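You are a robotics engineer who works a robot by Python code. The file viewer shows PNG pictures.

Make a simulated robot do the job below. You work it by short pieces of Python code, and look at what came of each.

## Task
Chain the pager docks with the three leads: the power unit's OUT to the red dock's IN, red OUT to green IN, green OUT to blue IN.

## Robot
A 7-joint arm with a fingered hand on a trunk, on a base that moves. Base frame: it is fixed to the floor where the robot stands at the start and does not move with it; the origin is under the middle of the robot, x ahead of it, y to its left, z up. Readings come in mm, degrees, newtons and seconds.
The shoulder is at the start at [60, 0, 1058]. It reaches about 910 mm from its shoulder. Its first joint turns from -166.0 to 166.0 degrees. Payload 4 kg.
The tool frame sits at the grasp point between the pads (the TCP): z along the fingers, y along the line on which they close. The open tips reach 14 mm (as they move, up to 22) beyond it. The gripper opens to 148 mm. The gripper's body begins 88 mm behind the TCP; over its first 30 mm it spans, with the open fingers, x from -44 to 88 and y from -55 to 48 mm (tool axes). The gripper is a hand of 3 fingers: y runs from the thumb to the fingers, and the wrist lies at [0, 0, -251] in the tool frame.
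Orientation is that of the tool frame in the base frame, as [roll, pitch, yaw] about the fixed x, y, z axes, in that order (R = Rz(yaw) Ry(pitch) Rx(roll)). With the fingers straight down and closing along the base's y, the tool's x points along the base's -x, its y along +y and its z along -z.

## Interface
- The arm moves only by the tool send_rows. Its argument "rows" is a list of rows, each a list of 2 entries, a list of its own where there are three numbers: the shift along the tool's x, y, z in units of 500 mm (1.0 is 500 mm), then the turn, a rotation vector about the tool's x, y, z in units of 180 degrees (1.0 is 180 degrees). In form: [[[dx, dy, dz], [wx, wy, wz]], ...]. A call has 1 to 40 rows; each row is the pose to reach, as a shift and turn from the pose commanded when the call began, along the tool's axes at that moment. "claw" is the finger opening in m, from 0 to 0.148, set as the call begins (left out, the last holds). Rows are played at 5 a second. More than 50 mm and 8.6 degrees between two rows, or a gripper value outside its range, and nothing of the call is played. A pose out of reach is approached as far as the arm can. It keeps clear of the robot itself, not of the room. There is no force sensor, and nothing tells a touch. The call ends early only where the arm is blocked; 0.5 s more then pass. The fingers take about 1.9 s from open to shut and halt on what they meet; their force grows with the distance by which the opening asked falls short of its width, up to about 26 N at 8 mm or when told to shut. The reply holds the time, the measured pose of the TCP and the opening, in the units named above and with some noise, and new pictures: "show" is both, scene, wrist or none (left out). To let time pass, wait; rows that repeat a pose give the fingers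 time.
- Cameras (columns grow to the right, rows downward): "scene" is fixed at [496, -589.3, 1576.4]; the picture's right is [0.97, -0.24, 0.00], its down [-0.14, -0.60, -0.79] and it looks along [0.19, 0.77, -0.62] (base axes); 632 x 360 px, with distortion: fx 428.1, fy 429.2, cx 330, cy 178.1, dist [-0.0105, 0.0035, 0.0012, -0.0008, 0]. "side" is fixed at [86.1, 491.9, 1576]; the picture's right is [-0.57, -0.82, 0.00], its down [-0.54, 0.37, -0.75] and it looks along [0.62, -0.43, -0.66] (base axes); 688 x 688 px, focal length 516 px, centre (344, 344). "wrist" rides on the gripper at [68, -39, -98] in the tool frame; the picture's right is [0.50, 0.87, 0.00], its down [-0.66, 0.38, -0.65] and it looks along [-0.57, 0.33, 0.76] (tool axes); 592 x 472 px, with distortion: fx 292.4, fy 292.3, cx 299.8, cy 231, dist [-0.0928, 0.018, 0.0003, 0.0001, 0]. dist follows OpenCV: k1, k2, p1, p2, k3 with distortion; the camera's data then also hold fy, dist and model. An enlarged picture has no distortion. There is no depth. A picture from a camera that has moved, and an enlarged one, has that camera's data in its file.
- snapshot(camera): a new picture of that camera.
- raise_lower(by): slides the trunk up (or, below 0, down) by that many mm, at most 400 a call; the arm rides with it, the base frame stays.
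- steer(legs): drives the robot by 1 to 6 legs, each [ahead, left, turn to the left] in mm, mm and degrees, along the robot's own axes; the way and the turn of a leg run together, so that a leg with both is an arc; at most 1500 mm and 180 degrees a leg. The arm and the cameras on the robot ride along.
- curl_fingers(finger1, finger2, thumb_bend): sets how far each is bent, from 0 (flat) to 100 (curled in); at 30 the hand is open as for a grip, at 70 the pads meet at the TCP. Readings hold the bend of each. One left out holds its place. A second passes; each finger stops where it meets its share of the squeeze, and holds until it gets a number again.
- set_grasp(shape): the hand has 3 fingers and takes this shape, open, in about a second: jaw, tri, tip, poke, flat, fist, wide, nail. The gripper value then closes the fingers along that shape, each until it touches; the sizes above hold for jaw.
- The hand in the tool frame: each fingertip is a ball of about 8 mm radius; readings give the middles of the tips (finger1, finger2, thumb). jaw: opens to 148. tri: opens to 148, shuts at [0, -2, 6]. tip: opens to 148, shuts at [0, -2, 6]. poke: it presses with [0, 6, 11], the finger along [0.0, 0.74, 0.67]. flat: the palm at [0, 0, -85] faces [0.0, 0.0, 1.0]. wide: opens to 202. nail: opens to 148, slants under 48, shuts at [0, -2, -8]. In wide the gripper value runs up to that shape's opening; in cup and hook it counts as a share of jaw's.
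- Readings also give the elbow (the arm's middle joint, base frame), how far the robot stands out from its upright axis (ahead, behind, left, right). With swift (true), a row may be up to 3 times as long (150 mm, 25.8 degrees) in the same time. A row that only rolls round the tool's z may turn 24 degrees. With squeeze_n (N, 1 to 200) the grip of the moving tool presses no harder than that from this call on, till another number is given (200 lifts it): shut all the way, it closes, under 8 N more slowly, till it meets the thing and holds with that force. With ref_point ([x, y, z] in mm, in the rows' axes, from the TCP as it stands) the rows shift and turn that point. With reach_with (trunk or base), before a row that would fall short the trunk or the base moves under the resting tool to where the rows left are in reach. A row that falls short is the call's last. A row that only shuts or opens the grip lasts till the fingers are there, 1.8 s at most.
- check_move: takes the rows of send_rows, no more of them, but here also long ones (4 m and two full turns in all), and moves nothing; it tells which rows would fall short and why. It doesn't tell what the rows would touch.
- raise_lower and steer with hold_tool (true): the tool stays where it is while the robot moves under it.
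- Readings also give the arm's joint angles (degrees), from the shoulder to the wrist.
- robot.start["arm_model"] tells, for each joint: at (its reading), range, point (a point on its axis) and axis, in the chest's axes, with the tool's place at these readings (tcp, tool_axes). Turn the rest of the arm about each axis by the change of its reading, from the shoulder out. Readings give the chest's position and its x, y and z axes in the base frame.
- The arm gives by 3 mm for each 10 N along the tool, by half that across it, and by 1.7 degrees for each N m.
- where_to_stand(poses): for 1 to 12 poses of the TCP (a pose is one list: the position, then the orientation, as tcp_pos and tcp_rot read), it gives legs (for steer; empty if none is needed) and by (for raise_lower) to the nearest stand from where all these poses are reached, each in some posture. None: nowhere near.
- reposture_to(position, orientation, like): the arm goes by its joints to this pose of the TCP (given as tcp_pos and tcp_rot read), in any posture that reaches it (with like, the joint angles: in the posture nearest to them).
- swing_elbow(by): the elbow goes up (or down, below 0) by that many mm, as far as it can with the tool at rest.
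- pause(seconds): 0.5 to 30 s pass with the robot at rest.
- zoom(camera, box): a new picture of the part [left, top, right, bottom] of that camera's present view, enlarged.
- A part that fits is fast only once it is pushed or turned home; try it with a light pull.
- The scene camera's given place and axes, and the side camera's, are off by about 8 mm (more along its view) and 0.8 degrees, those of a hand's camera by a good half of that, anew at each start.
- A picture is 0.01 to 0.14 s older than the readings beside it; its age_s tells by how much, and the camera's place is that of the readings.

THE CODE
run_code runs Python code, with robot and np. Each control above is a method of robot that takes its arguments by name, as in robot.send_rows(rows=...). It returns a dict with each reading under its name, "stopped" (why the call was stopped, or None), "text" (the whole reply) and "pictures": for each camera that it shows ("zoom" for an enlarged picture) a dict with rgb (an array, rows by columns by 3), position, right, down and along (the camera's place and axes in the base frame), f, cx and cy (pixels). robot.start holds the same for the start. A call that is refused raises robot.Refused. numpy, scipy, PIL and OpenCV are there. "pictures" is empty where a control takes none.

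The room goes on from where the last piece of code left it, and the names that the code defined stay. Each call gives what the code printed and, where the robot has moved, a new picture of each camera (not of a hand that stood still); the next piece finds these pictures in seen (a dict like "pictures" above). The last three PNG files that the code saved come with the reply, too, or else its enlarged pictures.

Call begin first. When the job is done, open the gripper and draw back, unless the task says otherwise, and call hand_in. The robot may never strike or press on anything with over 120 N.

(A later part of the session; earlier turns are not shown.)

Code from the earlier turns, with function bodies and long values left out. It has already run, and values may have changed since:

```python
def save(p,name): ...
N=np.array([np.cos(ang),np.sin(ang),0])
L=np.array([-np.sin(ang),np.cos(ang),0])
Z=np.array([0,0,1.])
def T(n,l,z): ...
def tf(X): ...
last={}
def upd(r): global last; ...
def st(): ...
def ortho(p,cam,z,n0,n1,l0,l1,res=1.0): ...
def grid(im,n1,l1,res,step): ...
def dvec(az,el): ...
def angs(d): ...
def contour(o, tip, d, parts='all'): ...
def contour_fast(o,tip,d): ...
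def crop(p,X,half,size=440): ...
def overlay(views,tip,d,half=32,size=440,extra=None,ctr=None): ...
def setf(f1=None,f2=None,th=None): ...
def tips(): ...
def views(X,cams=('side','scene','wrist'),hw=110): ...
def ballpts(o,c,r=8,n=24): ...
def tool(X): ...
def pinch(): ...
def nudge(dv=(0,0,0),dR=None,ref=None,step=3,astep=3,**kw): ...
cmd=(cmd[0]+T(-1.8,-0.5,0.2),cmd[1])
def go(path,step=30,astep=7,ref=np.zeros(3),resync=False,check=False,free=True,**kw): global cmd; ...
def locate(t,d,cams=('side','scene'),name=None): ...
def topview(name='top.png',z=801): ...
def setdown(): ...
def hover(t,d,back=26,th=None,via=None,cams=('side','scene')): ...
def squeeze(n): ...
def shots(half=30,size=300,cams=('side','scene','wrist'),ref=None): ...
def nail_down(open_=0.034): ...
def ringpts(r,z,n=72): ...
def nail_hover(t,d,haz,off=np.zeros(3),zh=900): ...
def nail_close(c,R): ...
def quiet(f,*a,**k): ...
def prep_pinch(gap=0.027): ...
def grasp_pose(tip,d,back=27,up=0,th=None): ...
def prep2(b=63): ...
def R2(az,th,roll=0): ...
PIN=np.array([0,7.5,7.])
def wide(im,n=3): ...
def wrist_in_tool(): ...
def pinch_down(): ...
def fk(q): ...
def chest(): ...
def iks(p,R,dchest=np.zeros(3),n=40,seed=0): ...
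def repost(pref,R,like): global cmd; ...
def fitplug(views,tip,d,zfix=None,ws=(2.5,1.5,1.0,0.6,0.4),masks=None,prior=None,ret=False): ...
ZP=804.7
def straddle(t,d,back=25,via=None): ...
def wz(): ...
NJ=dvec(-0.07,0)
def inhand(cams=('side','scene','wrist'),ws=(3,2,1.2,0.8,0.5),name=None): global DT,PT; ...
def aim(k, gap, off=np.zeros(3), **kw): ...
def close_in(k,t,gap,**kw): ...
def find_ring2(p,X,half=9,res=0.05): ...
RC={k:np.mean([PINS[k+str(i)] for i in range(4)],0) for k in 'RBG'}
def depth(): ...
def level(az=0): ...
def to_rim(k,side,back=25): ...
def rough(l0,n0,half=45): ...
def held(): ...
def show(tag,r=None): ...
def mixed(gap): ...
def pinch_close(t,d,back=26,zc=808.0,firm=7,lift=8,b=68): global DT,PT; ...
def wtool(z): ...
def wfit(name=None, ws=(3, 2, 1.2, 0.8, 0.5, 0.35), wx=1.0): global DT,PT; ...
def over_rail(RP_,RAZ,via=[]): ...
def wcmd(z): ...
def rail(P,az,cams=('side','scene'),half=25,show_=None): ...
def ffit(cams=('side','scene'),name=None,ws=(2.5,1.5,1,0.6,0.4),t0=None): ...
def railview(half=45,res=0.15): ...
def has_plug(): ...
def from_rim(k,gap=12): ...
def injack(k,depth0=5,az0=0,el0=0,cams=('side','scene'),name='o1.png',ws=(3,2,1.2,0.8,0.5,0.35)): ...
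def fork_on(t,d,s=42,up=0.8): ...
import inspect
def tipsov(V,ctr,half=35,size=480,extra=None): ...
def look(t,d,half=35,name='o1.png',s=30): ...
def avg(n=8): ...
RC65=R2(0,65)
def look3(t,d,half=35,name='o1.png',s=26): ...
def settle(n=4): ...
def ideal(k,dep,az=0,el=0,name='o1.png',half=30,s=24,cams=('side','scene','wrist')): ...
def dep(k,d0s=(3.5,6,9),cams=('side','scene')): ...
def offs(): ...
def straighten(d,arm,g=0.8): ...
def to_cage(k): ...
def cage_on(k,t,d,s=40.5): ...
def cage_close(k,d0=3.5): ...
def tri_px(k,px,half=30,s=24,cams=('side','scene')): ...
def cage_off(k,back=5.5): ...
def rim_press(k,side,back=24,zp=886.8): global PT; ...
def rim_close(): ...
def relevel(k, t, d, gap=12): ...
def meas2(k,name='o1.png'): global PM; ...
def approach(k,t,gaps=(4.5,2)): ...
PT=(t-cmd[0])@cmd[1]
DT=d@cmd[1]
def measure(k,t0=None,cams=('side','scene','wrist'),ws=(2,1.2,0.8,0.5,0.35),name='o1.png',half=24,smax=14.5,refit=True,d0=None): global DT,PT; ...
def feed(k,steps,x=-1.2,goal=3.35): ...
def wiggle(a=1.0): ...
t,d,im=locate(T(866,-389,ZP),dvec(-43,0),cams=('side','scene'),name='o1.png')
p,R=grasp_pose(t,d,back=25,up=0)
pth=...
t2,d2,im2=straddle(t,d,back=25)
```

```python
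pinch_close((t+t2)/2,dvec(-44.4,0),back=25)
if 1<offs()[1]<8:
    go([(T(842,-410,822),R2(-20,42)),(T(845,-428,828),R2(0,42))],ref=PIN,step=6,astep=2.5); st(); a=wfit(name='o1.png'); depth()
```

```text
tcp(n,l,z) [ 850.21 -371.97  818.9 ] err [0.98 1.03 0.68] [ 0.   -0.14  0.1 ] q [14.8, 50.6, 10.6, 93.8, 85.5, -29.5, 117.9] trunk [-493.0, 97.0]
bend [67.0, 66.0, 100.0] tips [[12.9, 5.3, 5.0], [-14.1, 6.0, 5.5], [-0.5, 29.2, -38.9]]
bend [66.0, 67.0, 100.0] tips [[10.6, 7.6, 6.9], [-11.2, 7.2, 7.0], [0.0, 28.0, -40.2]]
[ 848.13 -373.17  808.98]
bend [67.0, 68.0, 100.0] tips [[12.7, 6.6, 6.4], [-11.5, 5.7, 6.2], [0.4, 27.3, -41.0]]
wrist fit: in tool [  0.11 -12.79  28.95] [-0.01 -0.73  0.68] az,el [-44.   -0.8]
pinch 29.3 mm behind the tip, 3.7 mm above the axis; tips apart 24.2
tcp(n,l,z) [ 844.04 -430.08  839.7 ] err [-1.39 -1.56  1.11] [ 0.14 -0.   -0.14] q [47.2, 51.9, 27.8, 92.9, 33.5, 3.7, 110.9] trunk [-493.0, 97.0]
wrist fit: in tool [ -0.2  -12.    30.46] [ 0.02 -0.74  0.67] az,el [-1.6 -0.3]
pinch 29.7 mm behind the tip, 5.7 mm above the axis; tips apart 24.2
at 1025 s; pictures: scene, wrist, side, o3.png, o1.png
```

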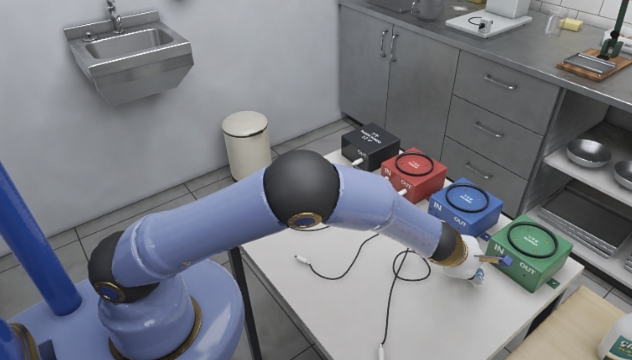

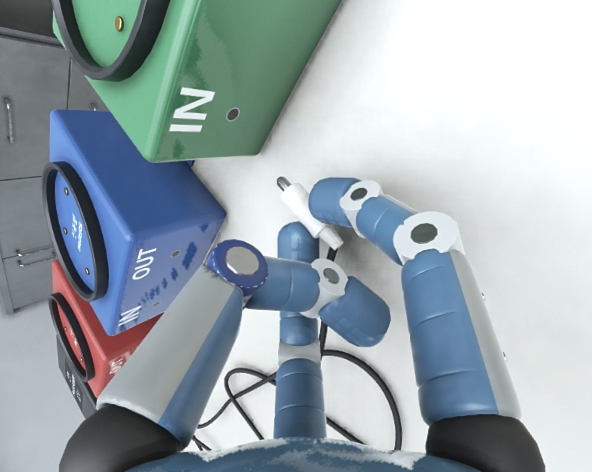

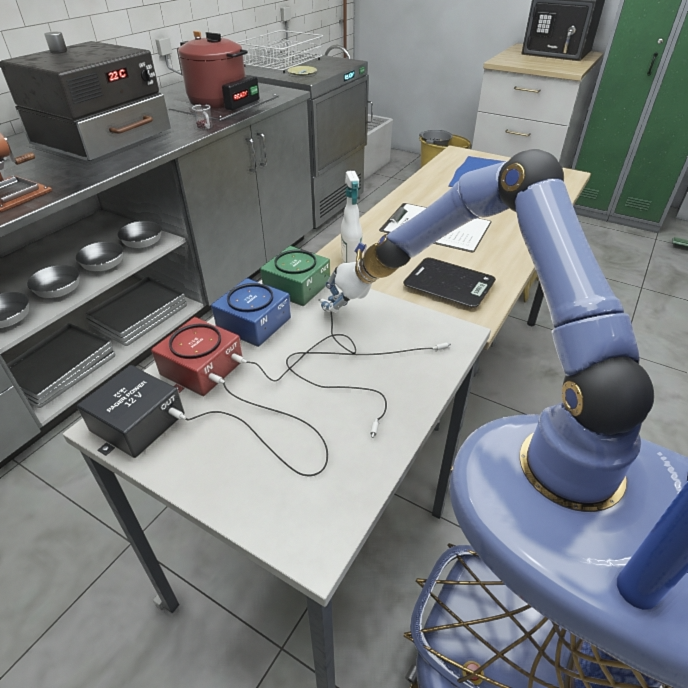

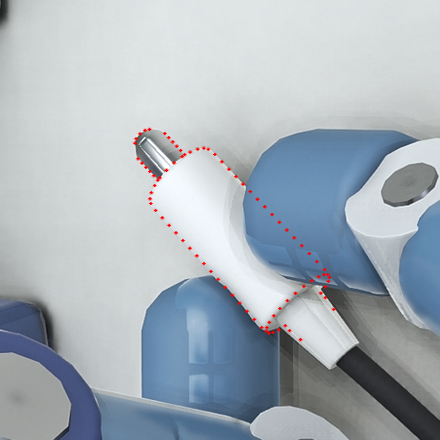

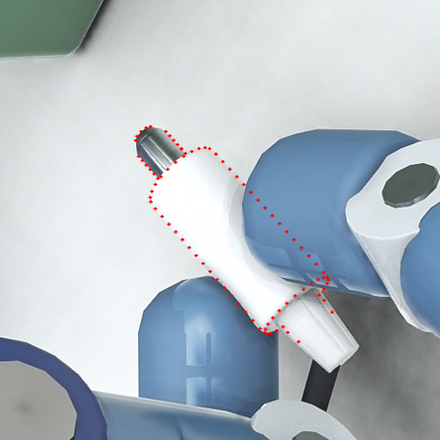

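```python
def rim_press(k,side,back=27,zp=887.6):
    global PT,DT
    to_rim(k,side,back=back)
    p=cmd[0]+cmd[1]@PIN; R=cmd[1]
    go([(p+Z*6+N*14,R),(p+Z*1,R)],ref=PIN,step=5); upd(robot.pause(seconds=0.5))
    a=wfit(); depth(); t,d,im=ffit()
    x=tf(t-d*22); print('axis at the pinch',x)
    lr=tf(RC[k])[1]+side*50.1
    if abs(lr-x[1])>4: save(np.hstack([im,a]),'o1.png'); print('too far off'); return False
    nudge(L*(lr-x[1]),step=1.5,free=False)
    nudge(Z*(zp-(cmd[0]+cmd[1]@PIN)[2]),step=1.5,free=False); upd(robot.pause(seconds=0.5)); st(); print(last['bend'],last['fingertips'])
    PT=PT+np.array([0,-1.2,-1.4]); DT=dvec(angs(cmd[1]@DT)[0],-1)@cmd[1]; quiet(wfit)
    setf(66.2,66.2); st(); PT=PT+np.array([0,-0.7,-1.0]); a=wfit(); depth()
    t,d,im=ffit()
    print('tips',[tf(cmd[0]+cmd[1]@np.array(x)) for x in last['fingertips'][:2]],'hand az',np.degrees(np.arctan2(cmd[1][:,2]@L,cmd[1][:,2]@N)))
    save(np.hstack([im,a]),'o1.png'); return True
rim_press('B',-1)
```

```text
every row is in reach
fingertips at the last pose, as now bent (base frame): [[1033.0, 64.0, 897.0], [1024.0, 86.0, 898.0], [985.0, 55.0, 917.0]]
tcp(n,l,z) [ 969.91 -348.97  906.9 ] err [0.76 0.17 0.36] [-0.04 -0.15 -0.04] q [14.6, 54.5, -1.9, 65.8, 35.7, 22.3, 134.3] trunk [-493.0, 97.0]
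wrist fit: in tool [  0.84 -11.94  28.92] [ 0.   -0.71  0.7 ] az,el [ 1.3 -2.3]
pinch 28.8 mm behind the tip, 3.3 mm above the axis; tips apart 24.2
fixed fit [ 995.65 -349.44  892.1 ] [ 1.1 -1.8] minus expected [-1.68 -0.01 -1.95]
axis at the pinch [ 973.67 -349.85  892.81]
tcp(n,l,z) [ 968.45 -347.33  899.3 ] err [-0.55  0.47  1.47] [-0.1  -0.11 -0.03] q [14.8, 54.8, -1.3, 66.5, 36.3, 21.2, 133.4] trunk [-493.0, 97.0]
[68.0, 68.0, 100.0] [[11.4, 5.3, 5.9], [-10.5, 4.3, 4.8], [-0.1, 26.2, -42.7]]
bend [66.0, 66.0, 100.0] tips [[14.2, 6.2, 6.0], [-13.7, 6.8, 4.6], [-0.1, 26.2, -42.7]]
tcp(n,l,z) [ 969.22 -348.55  896.8 ] err [ 0.22 -0.75 -1.03] [-0.1  -0.01 -0.03] q [14.8, 55.0, -1.3, 66.4, 36.3, 21.2, 133.3] trunk [-493.0, 97.0]
wrist fit: in tool [  0.49 -14.85  24.82] [-0.   -0.72  0.69] az,el [ 1.5 -1.6]
pinch 28.9 mm behind the tip, -0.8 mm above the axis; tips apart 27.9
fixed fit [ 995.62 -347.91  887.63] [ 1.3 -1.3] minus expected [-1.09 -0.26 -1.88]
tips [array([ 968.8 , -362.01,  889.22]), array([ 966.77, -334.15,  889.84])] hand az 1.3257125335090705
at 1039 s; pictures: scene, wrist, side, o1.png
```

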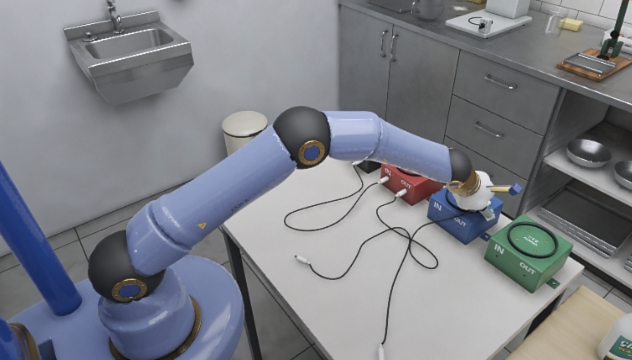

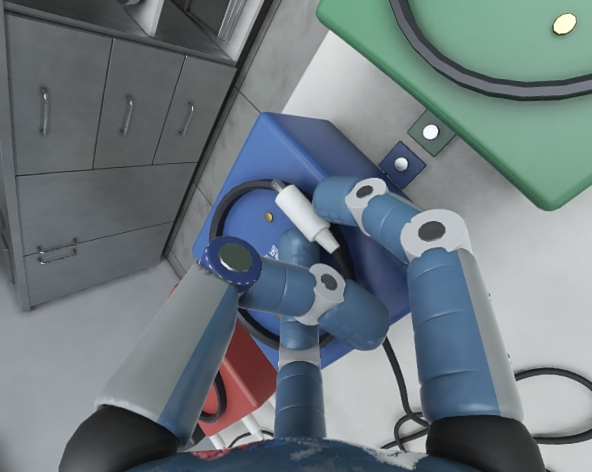

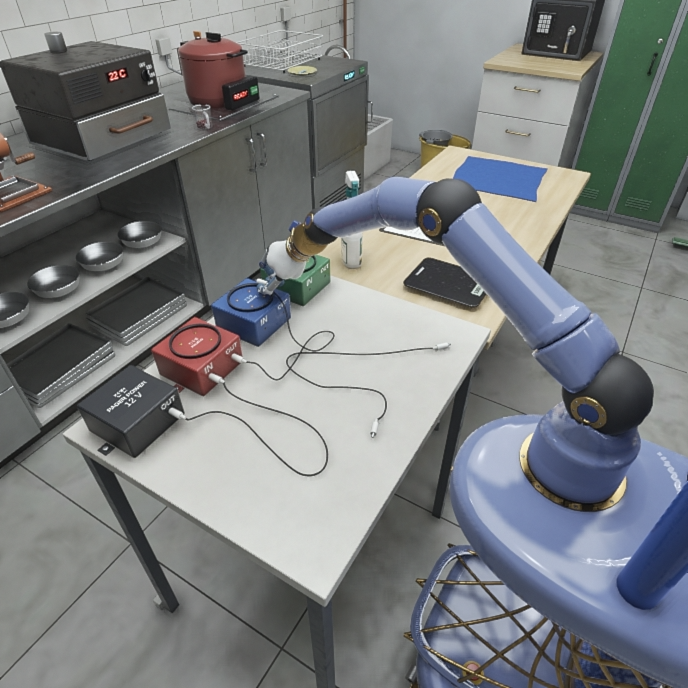

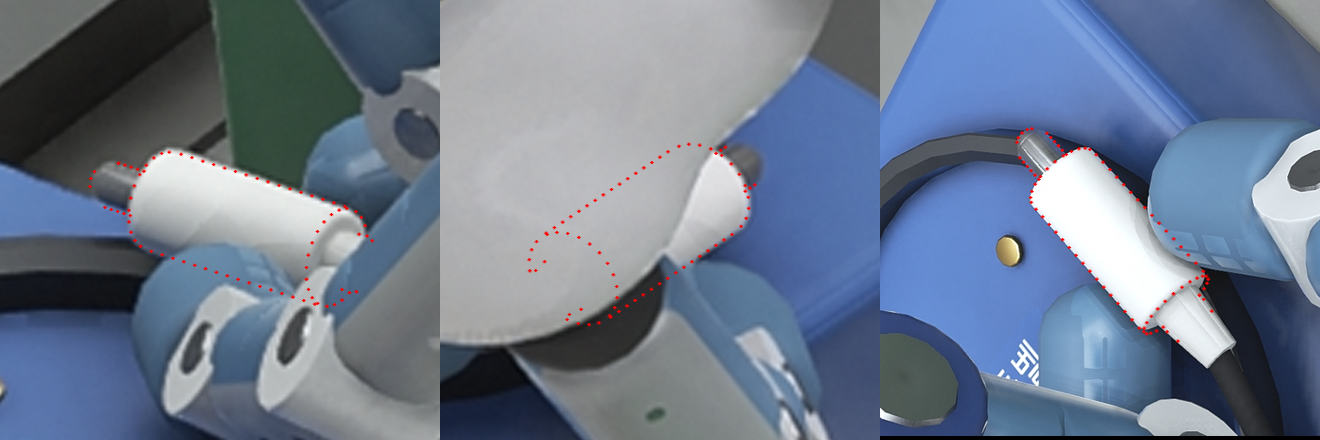

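```python
def rim_close():
    setf(67,67); setf(67.6,67.6); squeeze(30); setf(68.3,68.3); quiet(wfit); depth()
    nudge(Z*7,step=2.5,free=False); upd(robot.pause(seconds=0.5)); st(); print(last['bend'],last['fingertips']); a=wfit(); depth()
rim_close()
if abs(offs()[1])<3 and from_rim('Gi'):
    t,d,V=measure('Gi',ws=(3,2,1.2,0.8,0.5,0.35)); depth(); PM=(t-cmd[0])@cmd[1]
```

```text
bend [67.0, 66.0, 100.0] tips [[12.0, 7.5, 6.6], [-12.8, 6.5, 7.2], [0.7, 27.8, -39.7]]
bend [66.0, 67.0, 100.0] tips [[12.0, 7.5, 6.6], [-13.5, 7.3, 6.0], [0.4, 27.4, -38.2]]
bend [67.0, 67.0, 100.0] tips [[10.9, 4.6, 7.3], [-11.7, 6.3, 5.7], [-0.3, 27.9, -38.3]]
pinch 29.4 mm behind the tip, -1.6 mm above the axis; tips apart 22.6
tcp(n,l,z) [ 969.98 -348.34  903.2 ] err [ 0.97 -0.54 -1.63] [-0.1  -0.01 -0.03] q [14.4, 54.5, -1.9, 66.1, 36.1, 22.0, 134.0] trunk [-493.0, 97.0]
[67.0, 67.0, 100.0] [[10.9, 4.6, 7.3], [-11.7, 6.3, 5.7], [-0.3, 27.9, -38.3]]
wrist fit: in tool [ -3.38 -16.88  25.39] [-0.11 -0.73  0.68] az,el [ 7.9 -0.7]
pinch 29.4 mm behind the tip, -1.4 mm above the axis; tips apart 22.6
every row is in reach
fingertips at the last pose, as now bent (base frame): [[974.0, -63.0, 835.0], [966.0, -42.0, 835.0], [926.0, -67.0, 852.0]]
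tcp(n,l,z) [ 863.93 -443.43  843.  ] err [-0.03 -0.41 -0.28] [-0.11  0.09  0.09] q [41.0, 51.7, 21.6, 89.5, 39.6, 1.9, 113.5] trunk [-493.0, 97.0]
wrist ring 3.5 [-0.81  1.14  0.03]; 
tip - jack (n,l,z) [-13.57   0.05  -1.5 ] az,el [-0.5  0.2] wrist alone az,el [-0.3  0.1] in tool [ -3.18 -14.86  25.2 ] [ -3.65 -16.75  26.02]
by the commanded pose: pinch at 27.7, (l,z) off the axis [ 0.17 -0.09]
pinch 29.7 mm behind the tip, -0.8 mm above the axis; tips apart 22.6
at 1053 s; pictures: scene, wrist, side, o1.png
```

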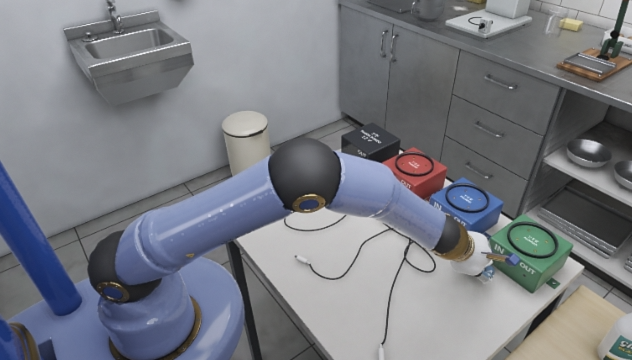

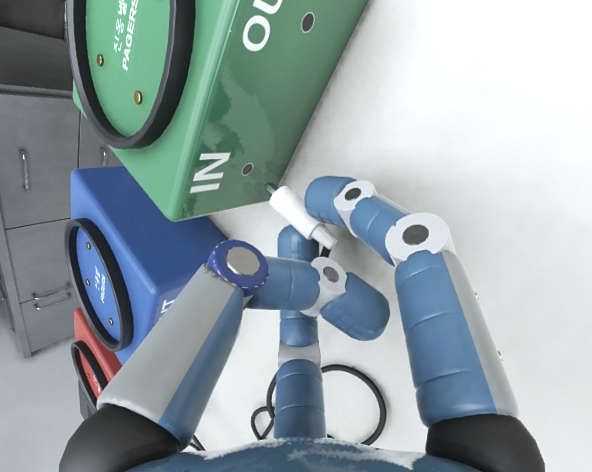

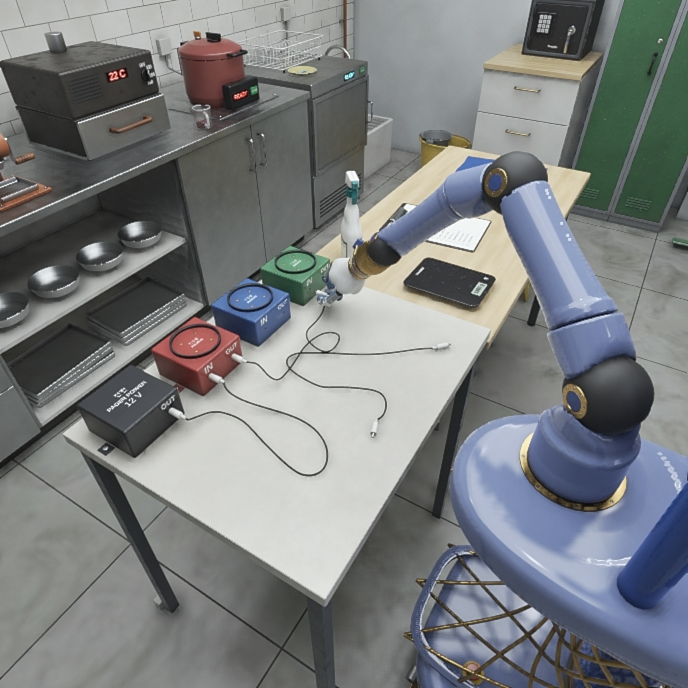

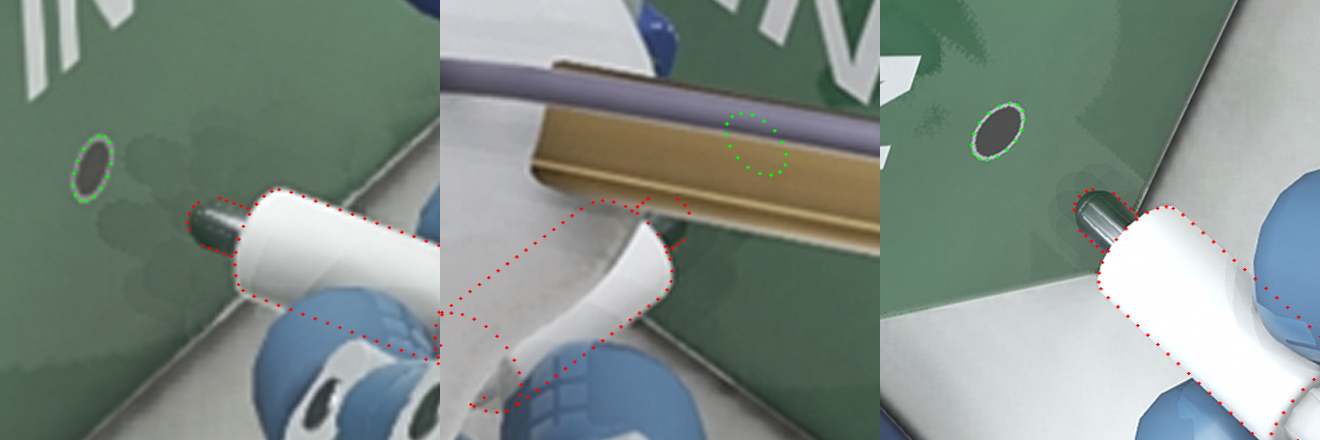

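```python
MC=('side','wrist')
def meas2(k,name='o1.png'):
    global PM
    t0=cmd[0]+cmd[1]@PM
    t,d,V=measure(k,t0=t0,ws=(2,1.2,0.8,0.5,0.35),name=name,cams=MC)
    e=np.linalg.norm(t-t0); print('off the prediction by %.1f'%e)
    if e<3: PM=(t-cmd[0])@cmd[1]
    return t,d,e
t,d,e=meas2('Gi')
t,d=approach('Gi',t,gaps=(7,3.5))
```

```text
wrist ring 3.5 [-0.81  1.14  0.03]; 
tip - jack (n,l,z) [-13.57   0.05  -1.5 ] az,el [-0.5  0.1] wrist alone az,el [-0.3  0. ] in tool [ -3.19 -14.85  25.2 ] [ -3.69 -16.72  26.07]
by the commanded pose: pinch at 27.7, (l,z) off the axis [ 0.17 -0.11]
off the prediction by 0.0
tcp(n,l,z) [ 870.95 -443.16  844.5 ] err [ 0.42 -0.09 -0.28] [-0.11  0.09  0.09] q [39.2, 52.0, 19.7, 87.8, 40.2, 3.1, 114.2] trunk [-493.0, 97.0]
wrist ring 3.5 [-1.02  1.17 -0.05]; 
tip - jack (n,l,z) [-6.81  0.12 -0.11] az,el [-0.8  0.7] wrist alone az,el [ 0.  -0.4] in tool [ -3.32 -14.9   25.4 ] [ -3.49 -16.74  25.64]
by the commanded pose: pinch at 27.9, (l,z) off the axis [-0.12  0.3 ]
off the prediction by 0.2
tcp(n,l,z) [ 873.91 -444.37  843.2 ] err [ 0.07 -1.19 -1.69] [-0.11  0.09  0.09] q [38.4, 52.4, 18.8, 86.8, 40.4, 3.7, 114.5] trunk [-493.0, 97.0]
wrist ring 2.2 [-1.39  0.85 -0.48]; 
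tip - jack (n,l,z) [-5.4   2.49  1.82] az,el [-0.3 -0.4] wrist alone az,el [-2.4  3.1] in tool [ -5.57 -14.56  22.59] [ -4.27 -17.07  27.36]
by the commanded pose: pinch at 26.0, (l,z) off the axis [-2.33 -2.06]
off the prediction by 3.6
doubtful fit
pinch 30.9 mm behind the tip, 1.6 mm above the axis; tips apart 22.6
at 1056 s; pictures: scene, wrist, side, o1.png
```

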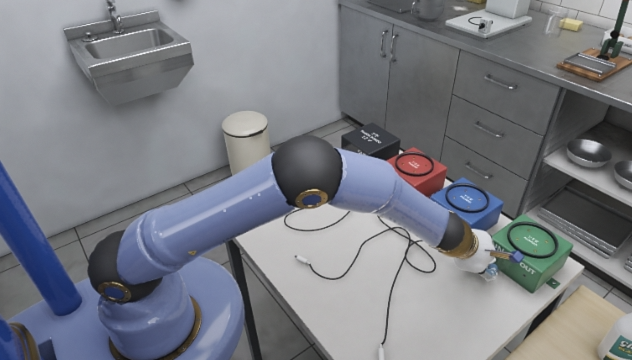

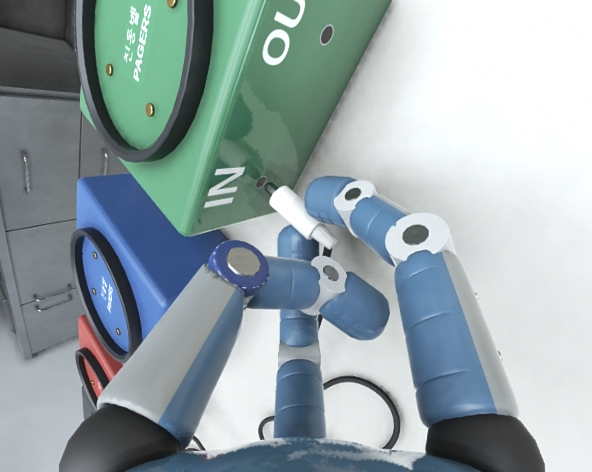

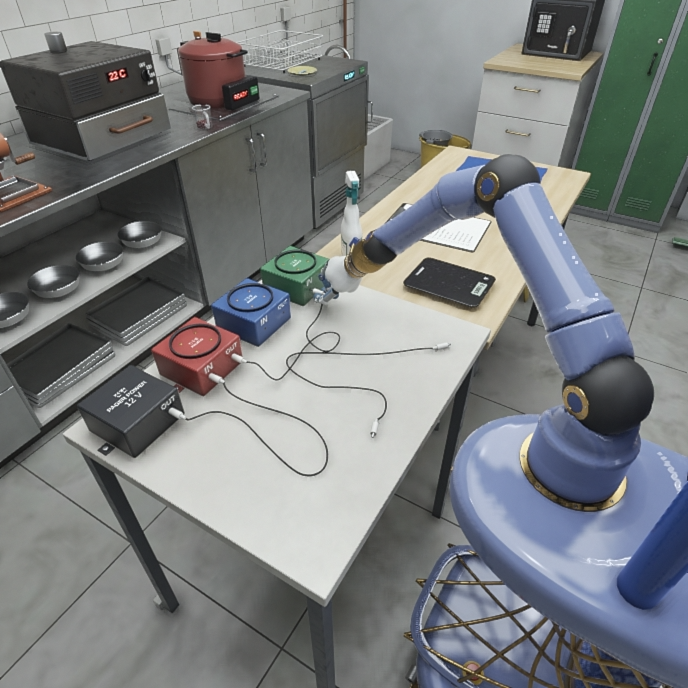

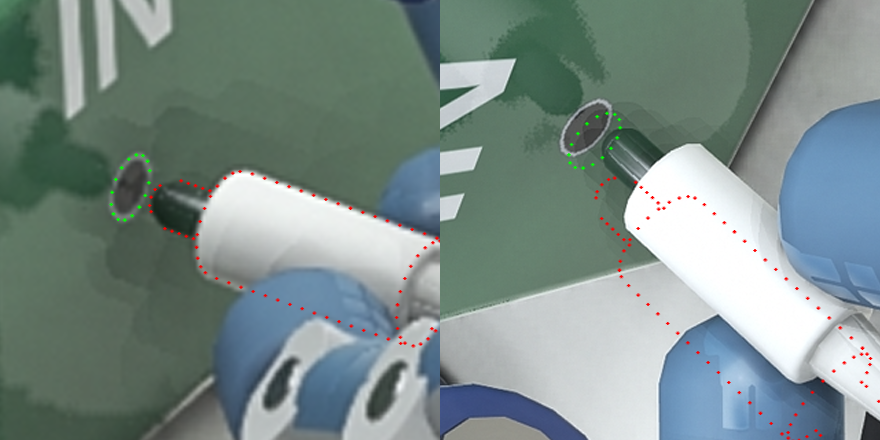

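```python
src=inspect.getsource(measure).replace('c>2.5','c>1.5'); exec(src)
t,d,e=meas2('Gi')
```

```text
wrist ring 2.3 [-1.39  0.85 -0.48]; 
tip - jack (n,l,z) [-3.14 -0.76 -0.57] az,el [-1.2  1.1] wrist alone az,el [-2.4  3.1] in tool [ -2.6  -14.84  26.12] [ -4.27 -17.07  27.36]
by the commanded pose: pinch at 28.3, (l,z) off the axis [0.48 1.05]
off the prediction by 1.0
at 1056 s; pictures: o1.png
```

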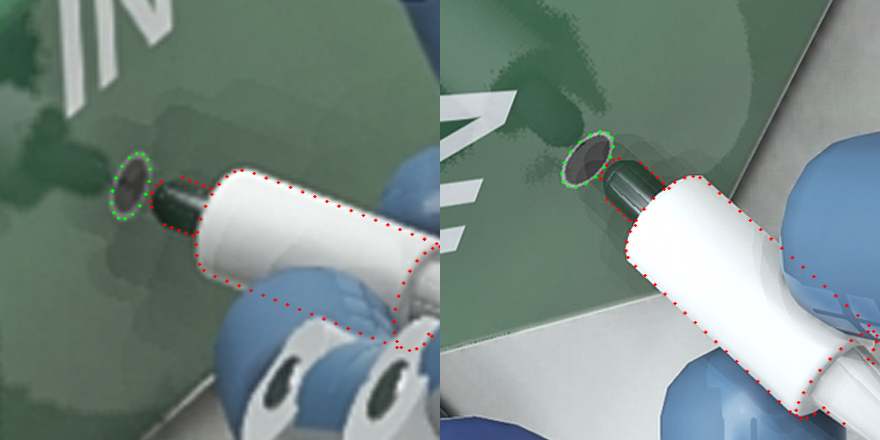

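```python
nudge(L*0.65+Z*0.6+NJ*0.5,free=False); upd(robot.pause(seconds=0.5)); st()
PT=np.array([-3.5,-16.74,25.7]); DT=dvec(-0.4,0.2)@cmd[1]
t,d,e=meas2('Gi')
```

```text
tcp(n,l,z) [ 875.04 -442.57  845.7 ] err [ 0.7  -0.04  0.21] [-0.11  0.09  0.09] q [38.1, 52.3, 18.5, 86.7, 40.5, 3.8, 114.7] trunk [-493.0, 97.0]
wrist ring 1.8 [-1.37  1.96  0.23]; 
tip - jack (n,l,z) [-2.43  0.09  0.02] az,el [-0.5  0.3] wrist alone az,el [-0.1 -0.2] in tool [ -2.82 -14.97  26.25] [ -3.53 -16.75  25.75]
by the commanded pose: pinch at 28.5, (l,z) off the axis [0.59 0.67]
off the prediction by 0.3
at 1057 s; pictures: scene, wrist, side, o1.png
```

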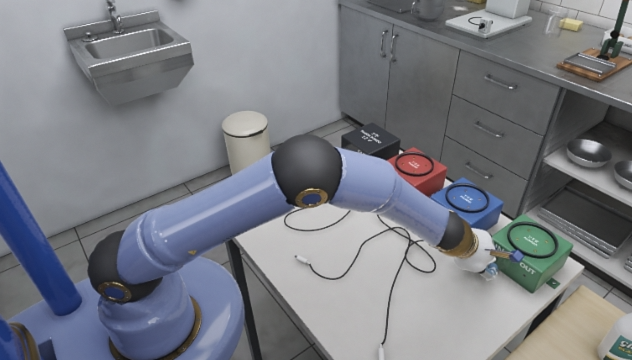

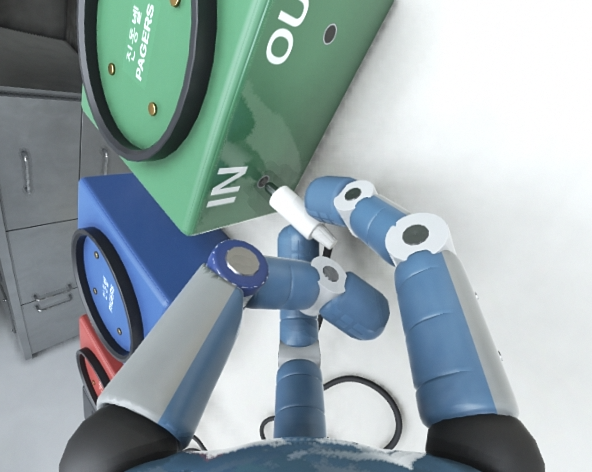

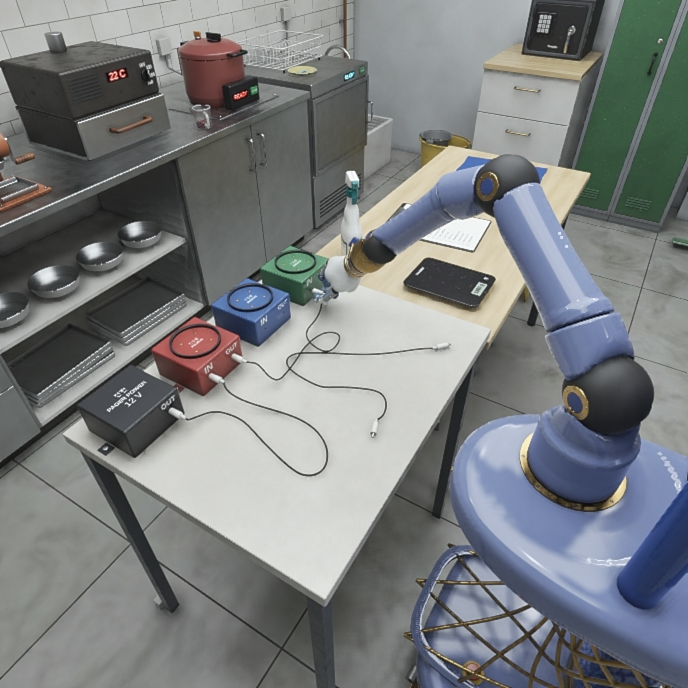

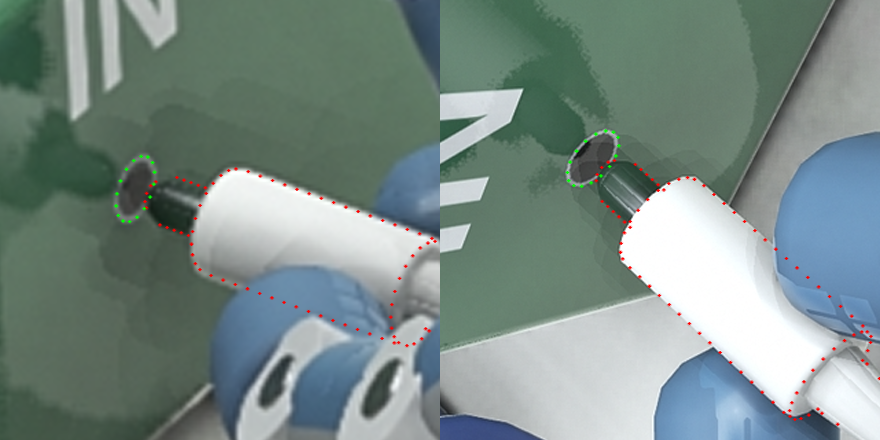

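```python
DC=('side',)
def feed(k,steps,x=-1.2,goal=3.85):
    ims=[]; o0=offs()[1]
    for s,dv in steps:
        nudge(NJ*s+dv,step=1.2,free=False); upd(robot.pause(seconds=0.5)); st(); print(last['bend'],last['fingertips'][:2])
        x=x+s*(0.9 if x<0 else 0.45); o=dep(k,(x,x-0.8),cams=DC); x=o[0]; wfit(); depth()
        ims.append(ideal(k,x,name=None))
        if x>goal or abs(offs()[1]-o0)>2.8: break
    save(np.vstack(ims),'o1.png'); return x
x=feed('Gi',[(3.6,-Z*0.1),(2.2,-Z*0.4)],x=-2.4)
```

```text
tcp(n,l,z) [ 878.63 -442.86  845.7 ] err [ 0.69 -0.32  0.31] [-0.11  0.09  0.09] q [37.4, 52.3, 17.8, 86.1, 40.7, 4.2, 115.1] trunk [-493.0, 97.0]
[67.0, 67.0, 100.0] [[10.9, 4.6, 7.3], [-11.7, 6.3, 5.7]]
Gi depth fits [0.51, 0.52]
wrist fit: in tool [ -2.98 -16.43  26.37] [-0.09 -0.72  0.69] az,el [-1.6 -0.6]
pinch 29.7 mm behind the tip, -0.6 mm above the axis; tips apart 22.6
tcp(n,l,z) [ 879.42 -443.32  844.5 ] err [-0.73 -0.78 -0.49] [-0.11  0.09  0.09] q [37.0, 52.5, 17.3, 85.7, 40.7, 4.5, 115.2] trunk [-493.0, 97.0]
[67.0, 67.0, 100.0] [[10.9, 4.6, 7.3], [-11.7, 6.3, 5.7]]
Gi depth fits [1.11, 1.12]
wrist fit: in tool [ -3.31 -16.27  25.99] [-0.1  -0.74  0.67] az,el [-0.9  0.8]
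pinch 29.3 mm behind the tip, -0.1 mm above the axis; tips apart 22.6
at 1060 s; pictures: scene, wrist, side, o1.png
```

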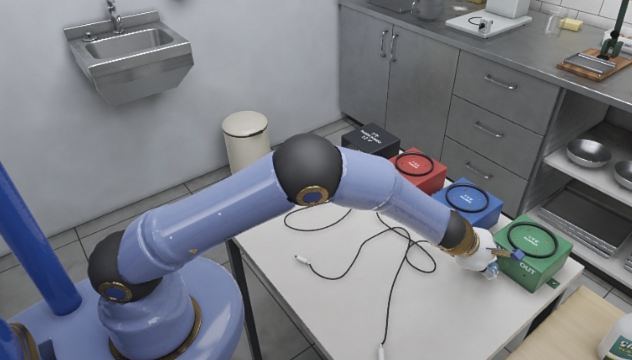

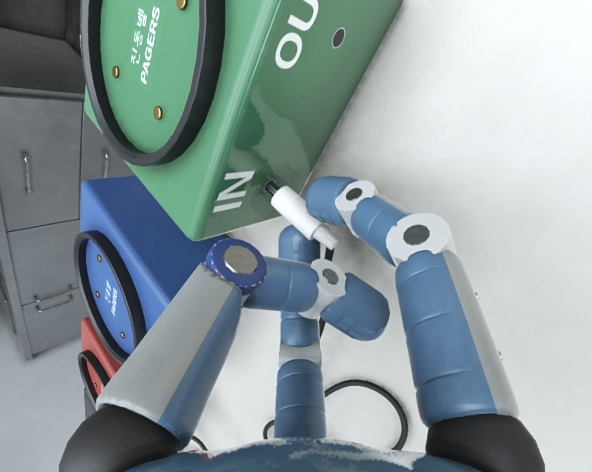

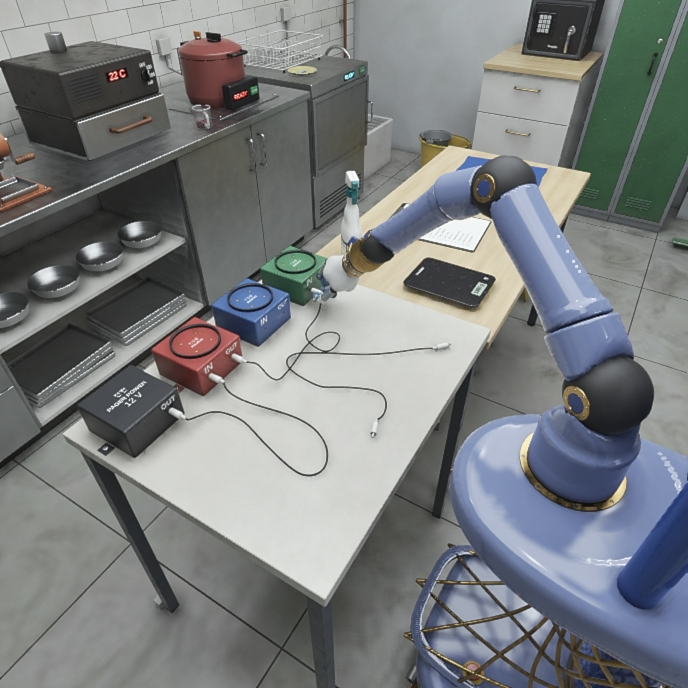

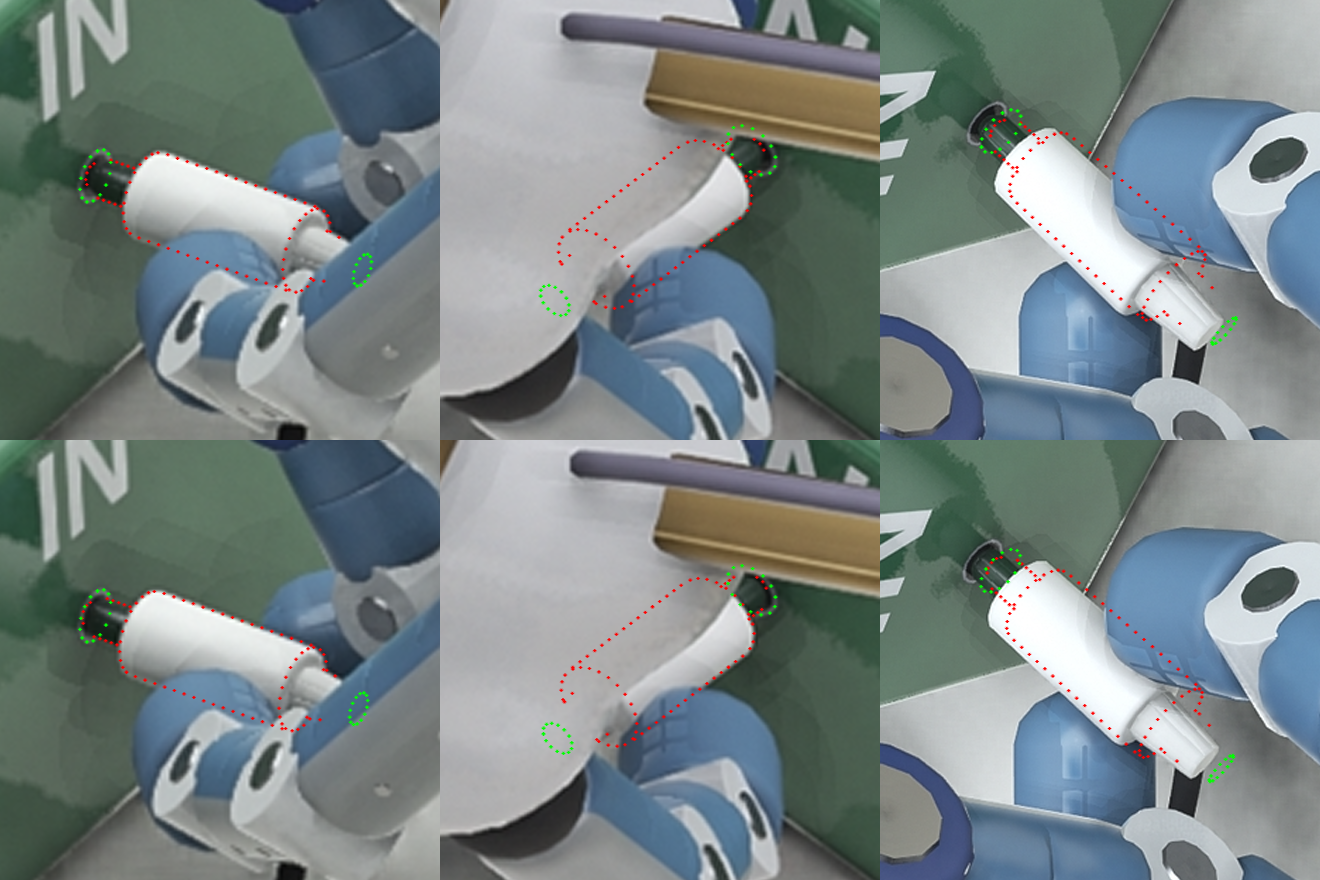

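```python
x=feed('Gi',[(2.0,-Z*0.1),(2.0,np.zeros(3))],x=1.1)
```

```text
tcp(n,l,z) [ 881.01 -443.92  844.5 ] err [-1.13 -1.38 -0.39] [-0.1   0.19  0.09] q [36.6, 52.7, 16.9, 85.2, 40.8, 4.8, 115.4] trunk [-493.0, 97.0]
[67.0, 67.0, 100.0] [[11.3, 6.0, 6.9], [-11.4, 7.2, 6.0]]
Gi depth fits [1.82, 1.82]
wrist fit: in tool [ -3.41 -15.71  25.11] [-0.13 -0.73  0.67] az,el [0.7 0.4]
pinch 29.2 mm behind the tip, -1.2 mm above the axis; tips apart 22.7
tcp(n,l,z) [ 881.8  -443.61  845.5 ] err [-2.34 -1.07  0.61] [-0.19  0.3  -0.11] q [36.1, 52.8, 16.3, 84.7, 40.9, 5.1, 115.7] trunk [-493.0, 97.0]
[67.0, 67.0, 100.0] [[11.3, 6.0, 6.9], [-12.0, 8.4, 5.6]]
Gi depth fits [2.54, 2.55]
wrist fit: in tool [ -4.05 -15.12  25.6 ] [-0.13 -0.75  0.65] az,el [0.5 2.1]
pinch 29.8 mm behind the tip, 0.2 mm above the axis; tips apart 23.3
at 1062 s; pictures: scene, wrist, side, o1.png
```

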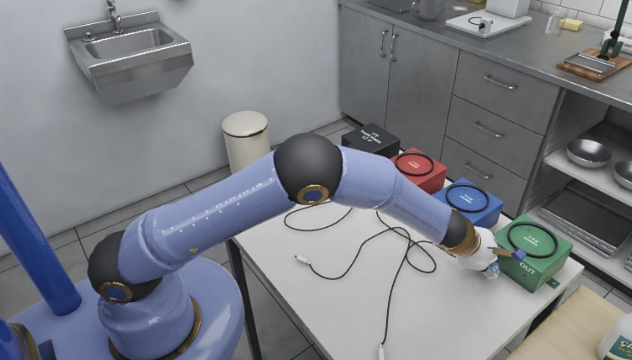

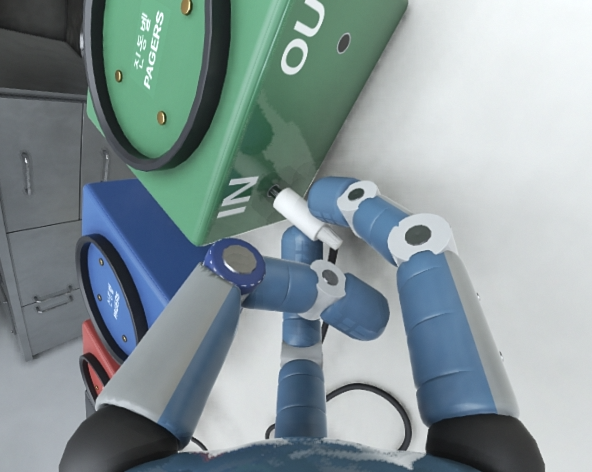

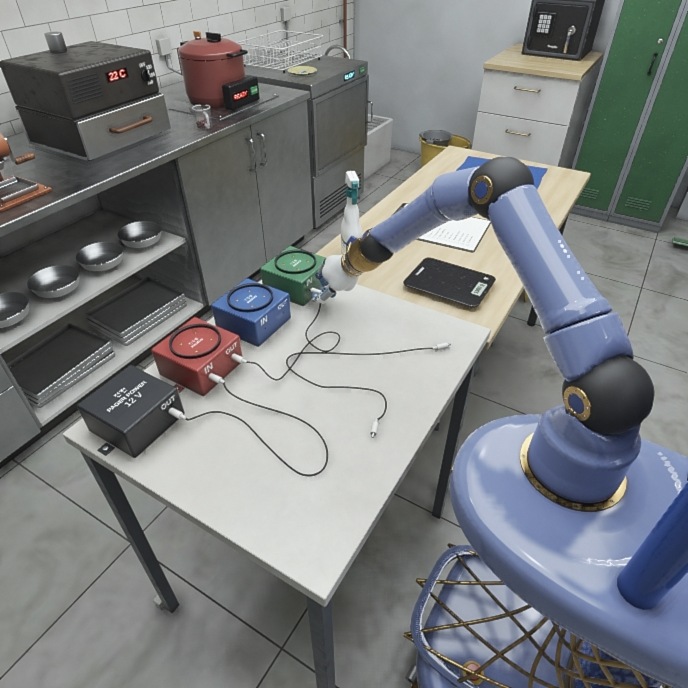

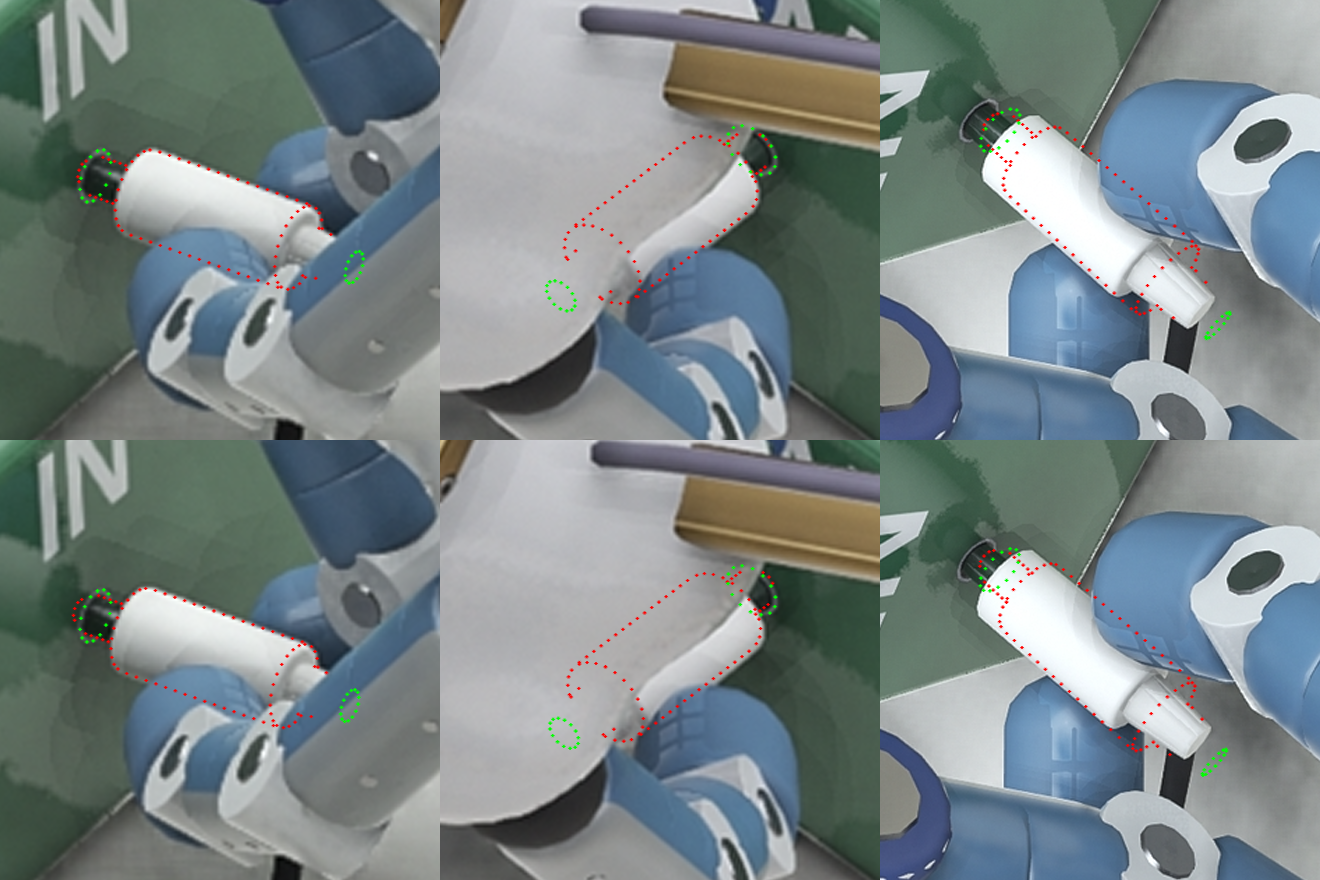

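```python
x=feed('Gi',[(2.0,L*0.4+Z*0.3),(2.0,L*0.1+Z*0.1)],x=2.55)
```

```text
tcp(n,l,z) [ 885.62 -443.89  846.1 ] err [-0.52 -1.74  0.91] [-0.27  0.41 -0.11] q [35.4, 52.9, 15.5, 84.1, 41.0, 5.7, 116.1] trunk [-493.0, 97.0]
[66.0, 67.0, 100.0] [[11.7, 6.7, 8.2], [-11.0, 9.7, 5.5]]
Gi depth fits [3.47, 3.47]
wrist fit: in tool [ -3.32 -14.31  24.73] [-0.12 -0.76  0.64] az,el [0.4 2.3]
pinch 29.0 mm behind the tip, -0.9 mm above the axis; tips apart 22.7
tcp(n,l,z) [ 886.06 -442.66  844.8 ] err [-2.09 -0.61 -0.49] [-0.27  0.41 -0.11] q [35.0, 53.1, 15.1, 83.8, 41.1, 5.8, 116.3] trunk [-493.0, 97.0]
[66.0, 67.0, 100.0] [[11.5, 8.0, 8.7], [-11.0, 9.7, 5.5]]
Gi depth fits [3.99, 3.98]
wrist fit: in tool [ -3.1  -14.24  24.29] [-0.09 -0.8   0.59] az,el [-1.2  6.1]
pinch 29.0 mm behind the tip, 0.1 mm above the axis; tips apart 22.5
at 1064 s; pictures: scene, wrist, side, o1.png
```

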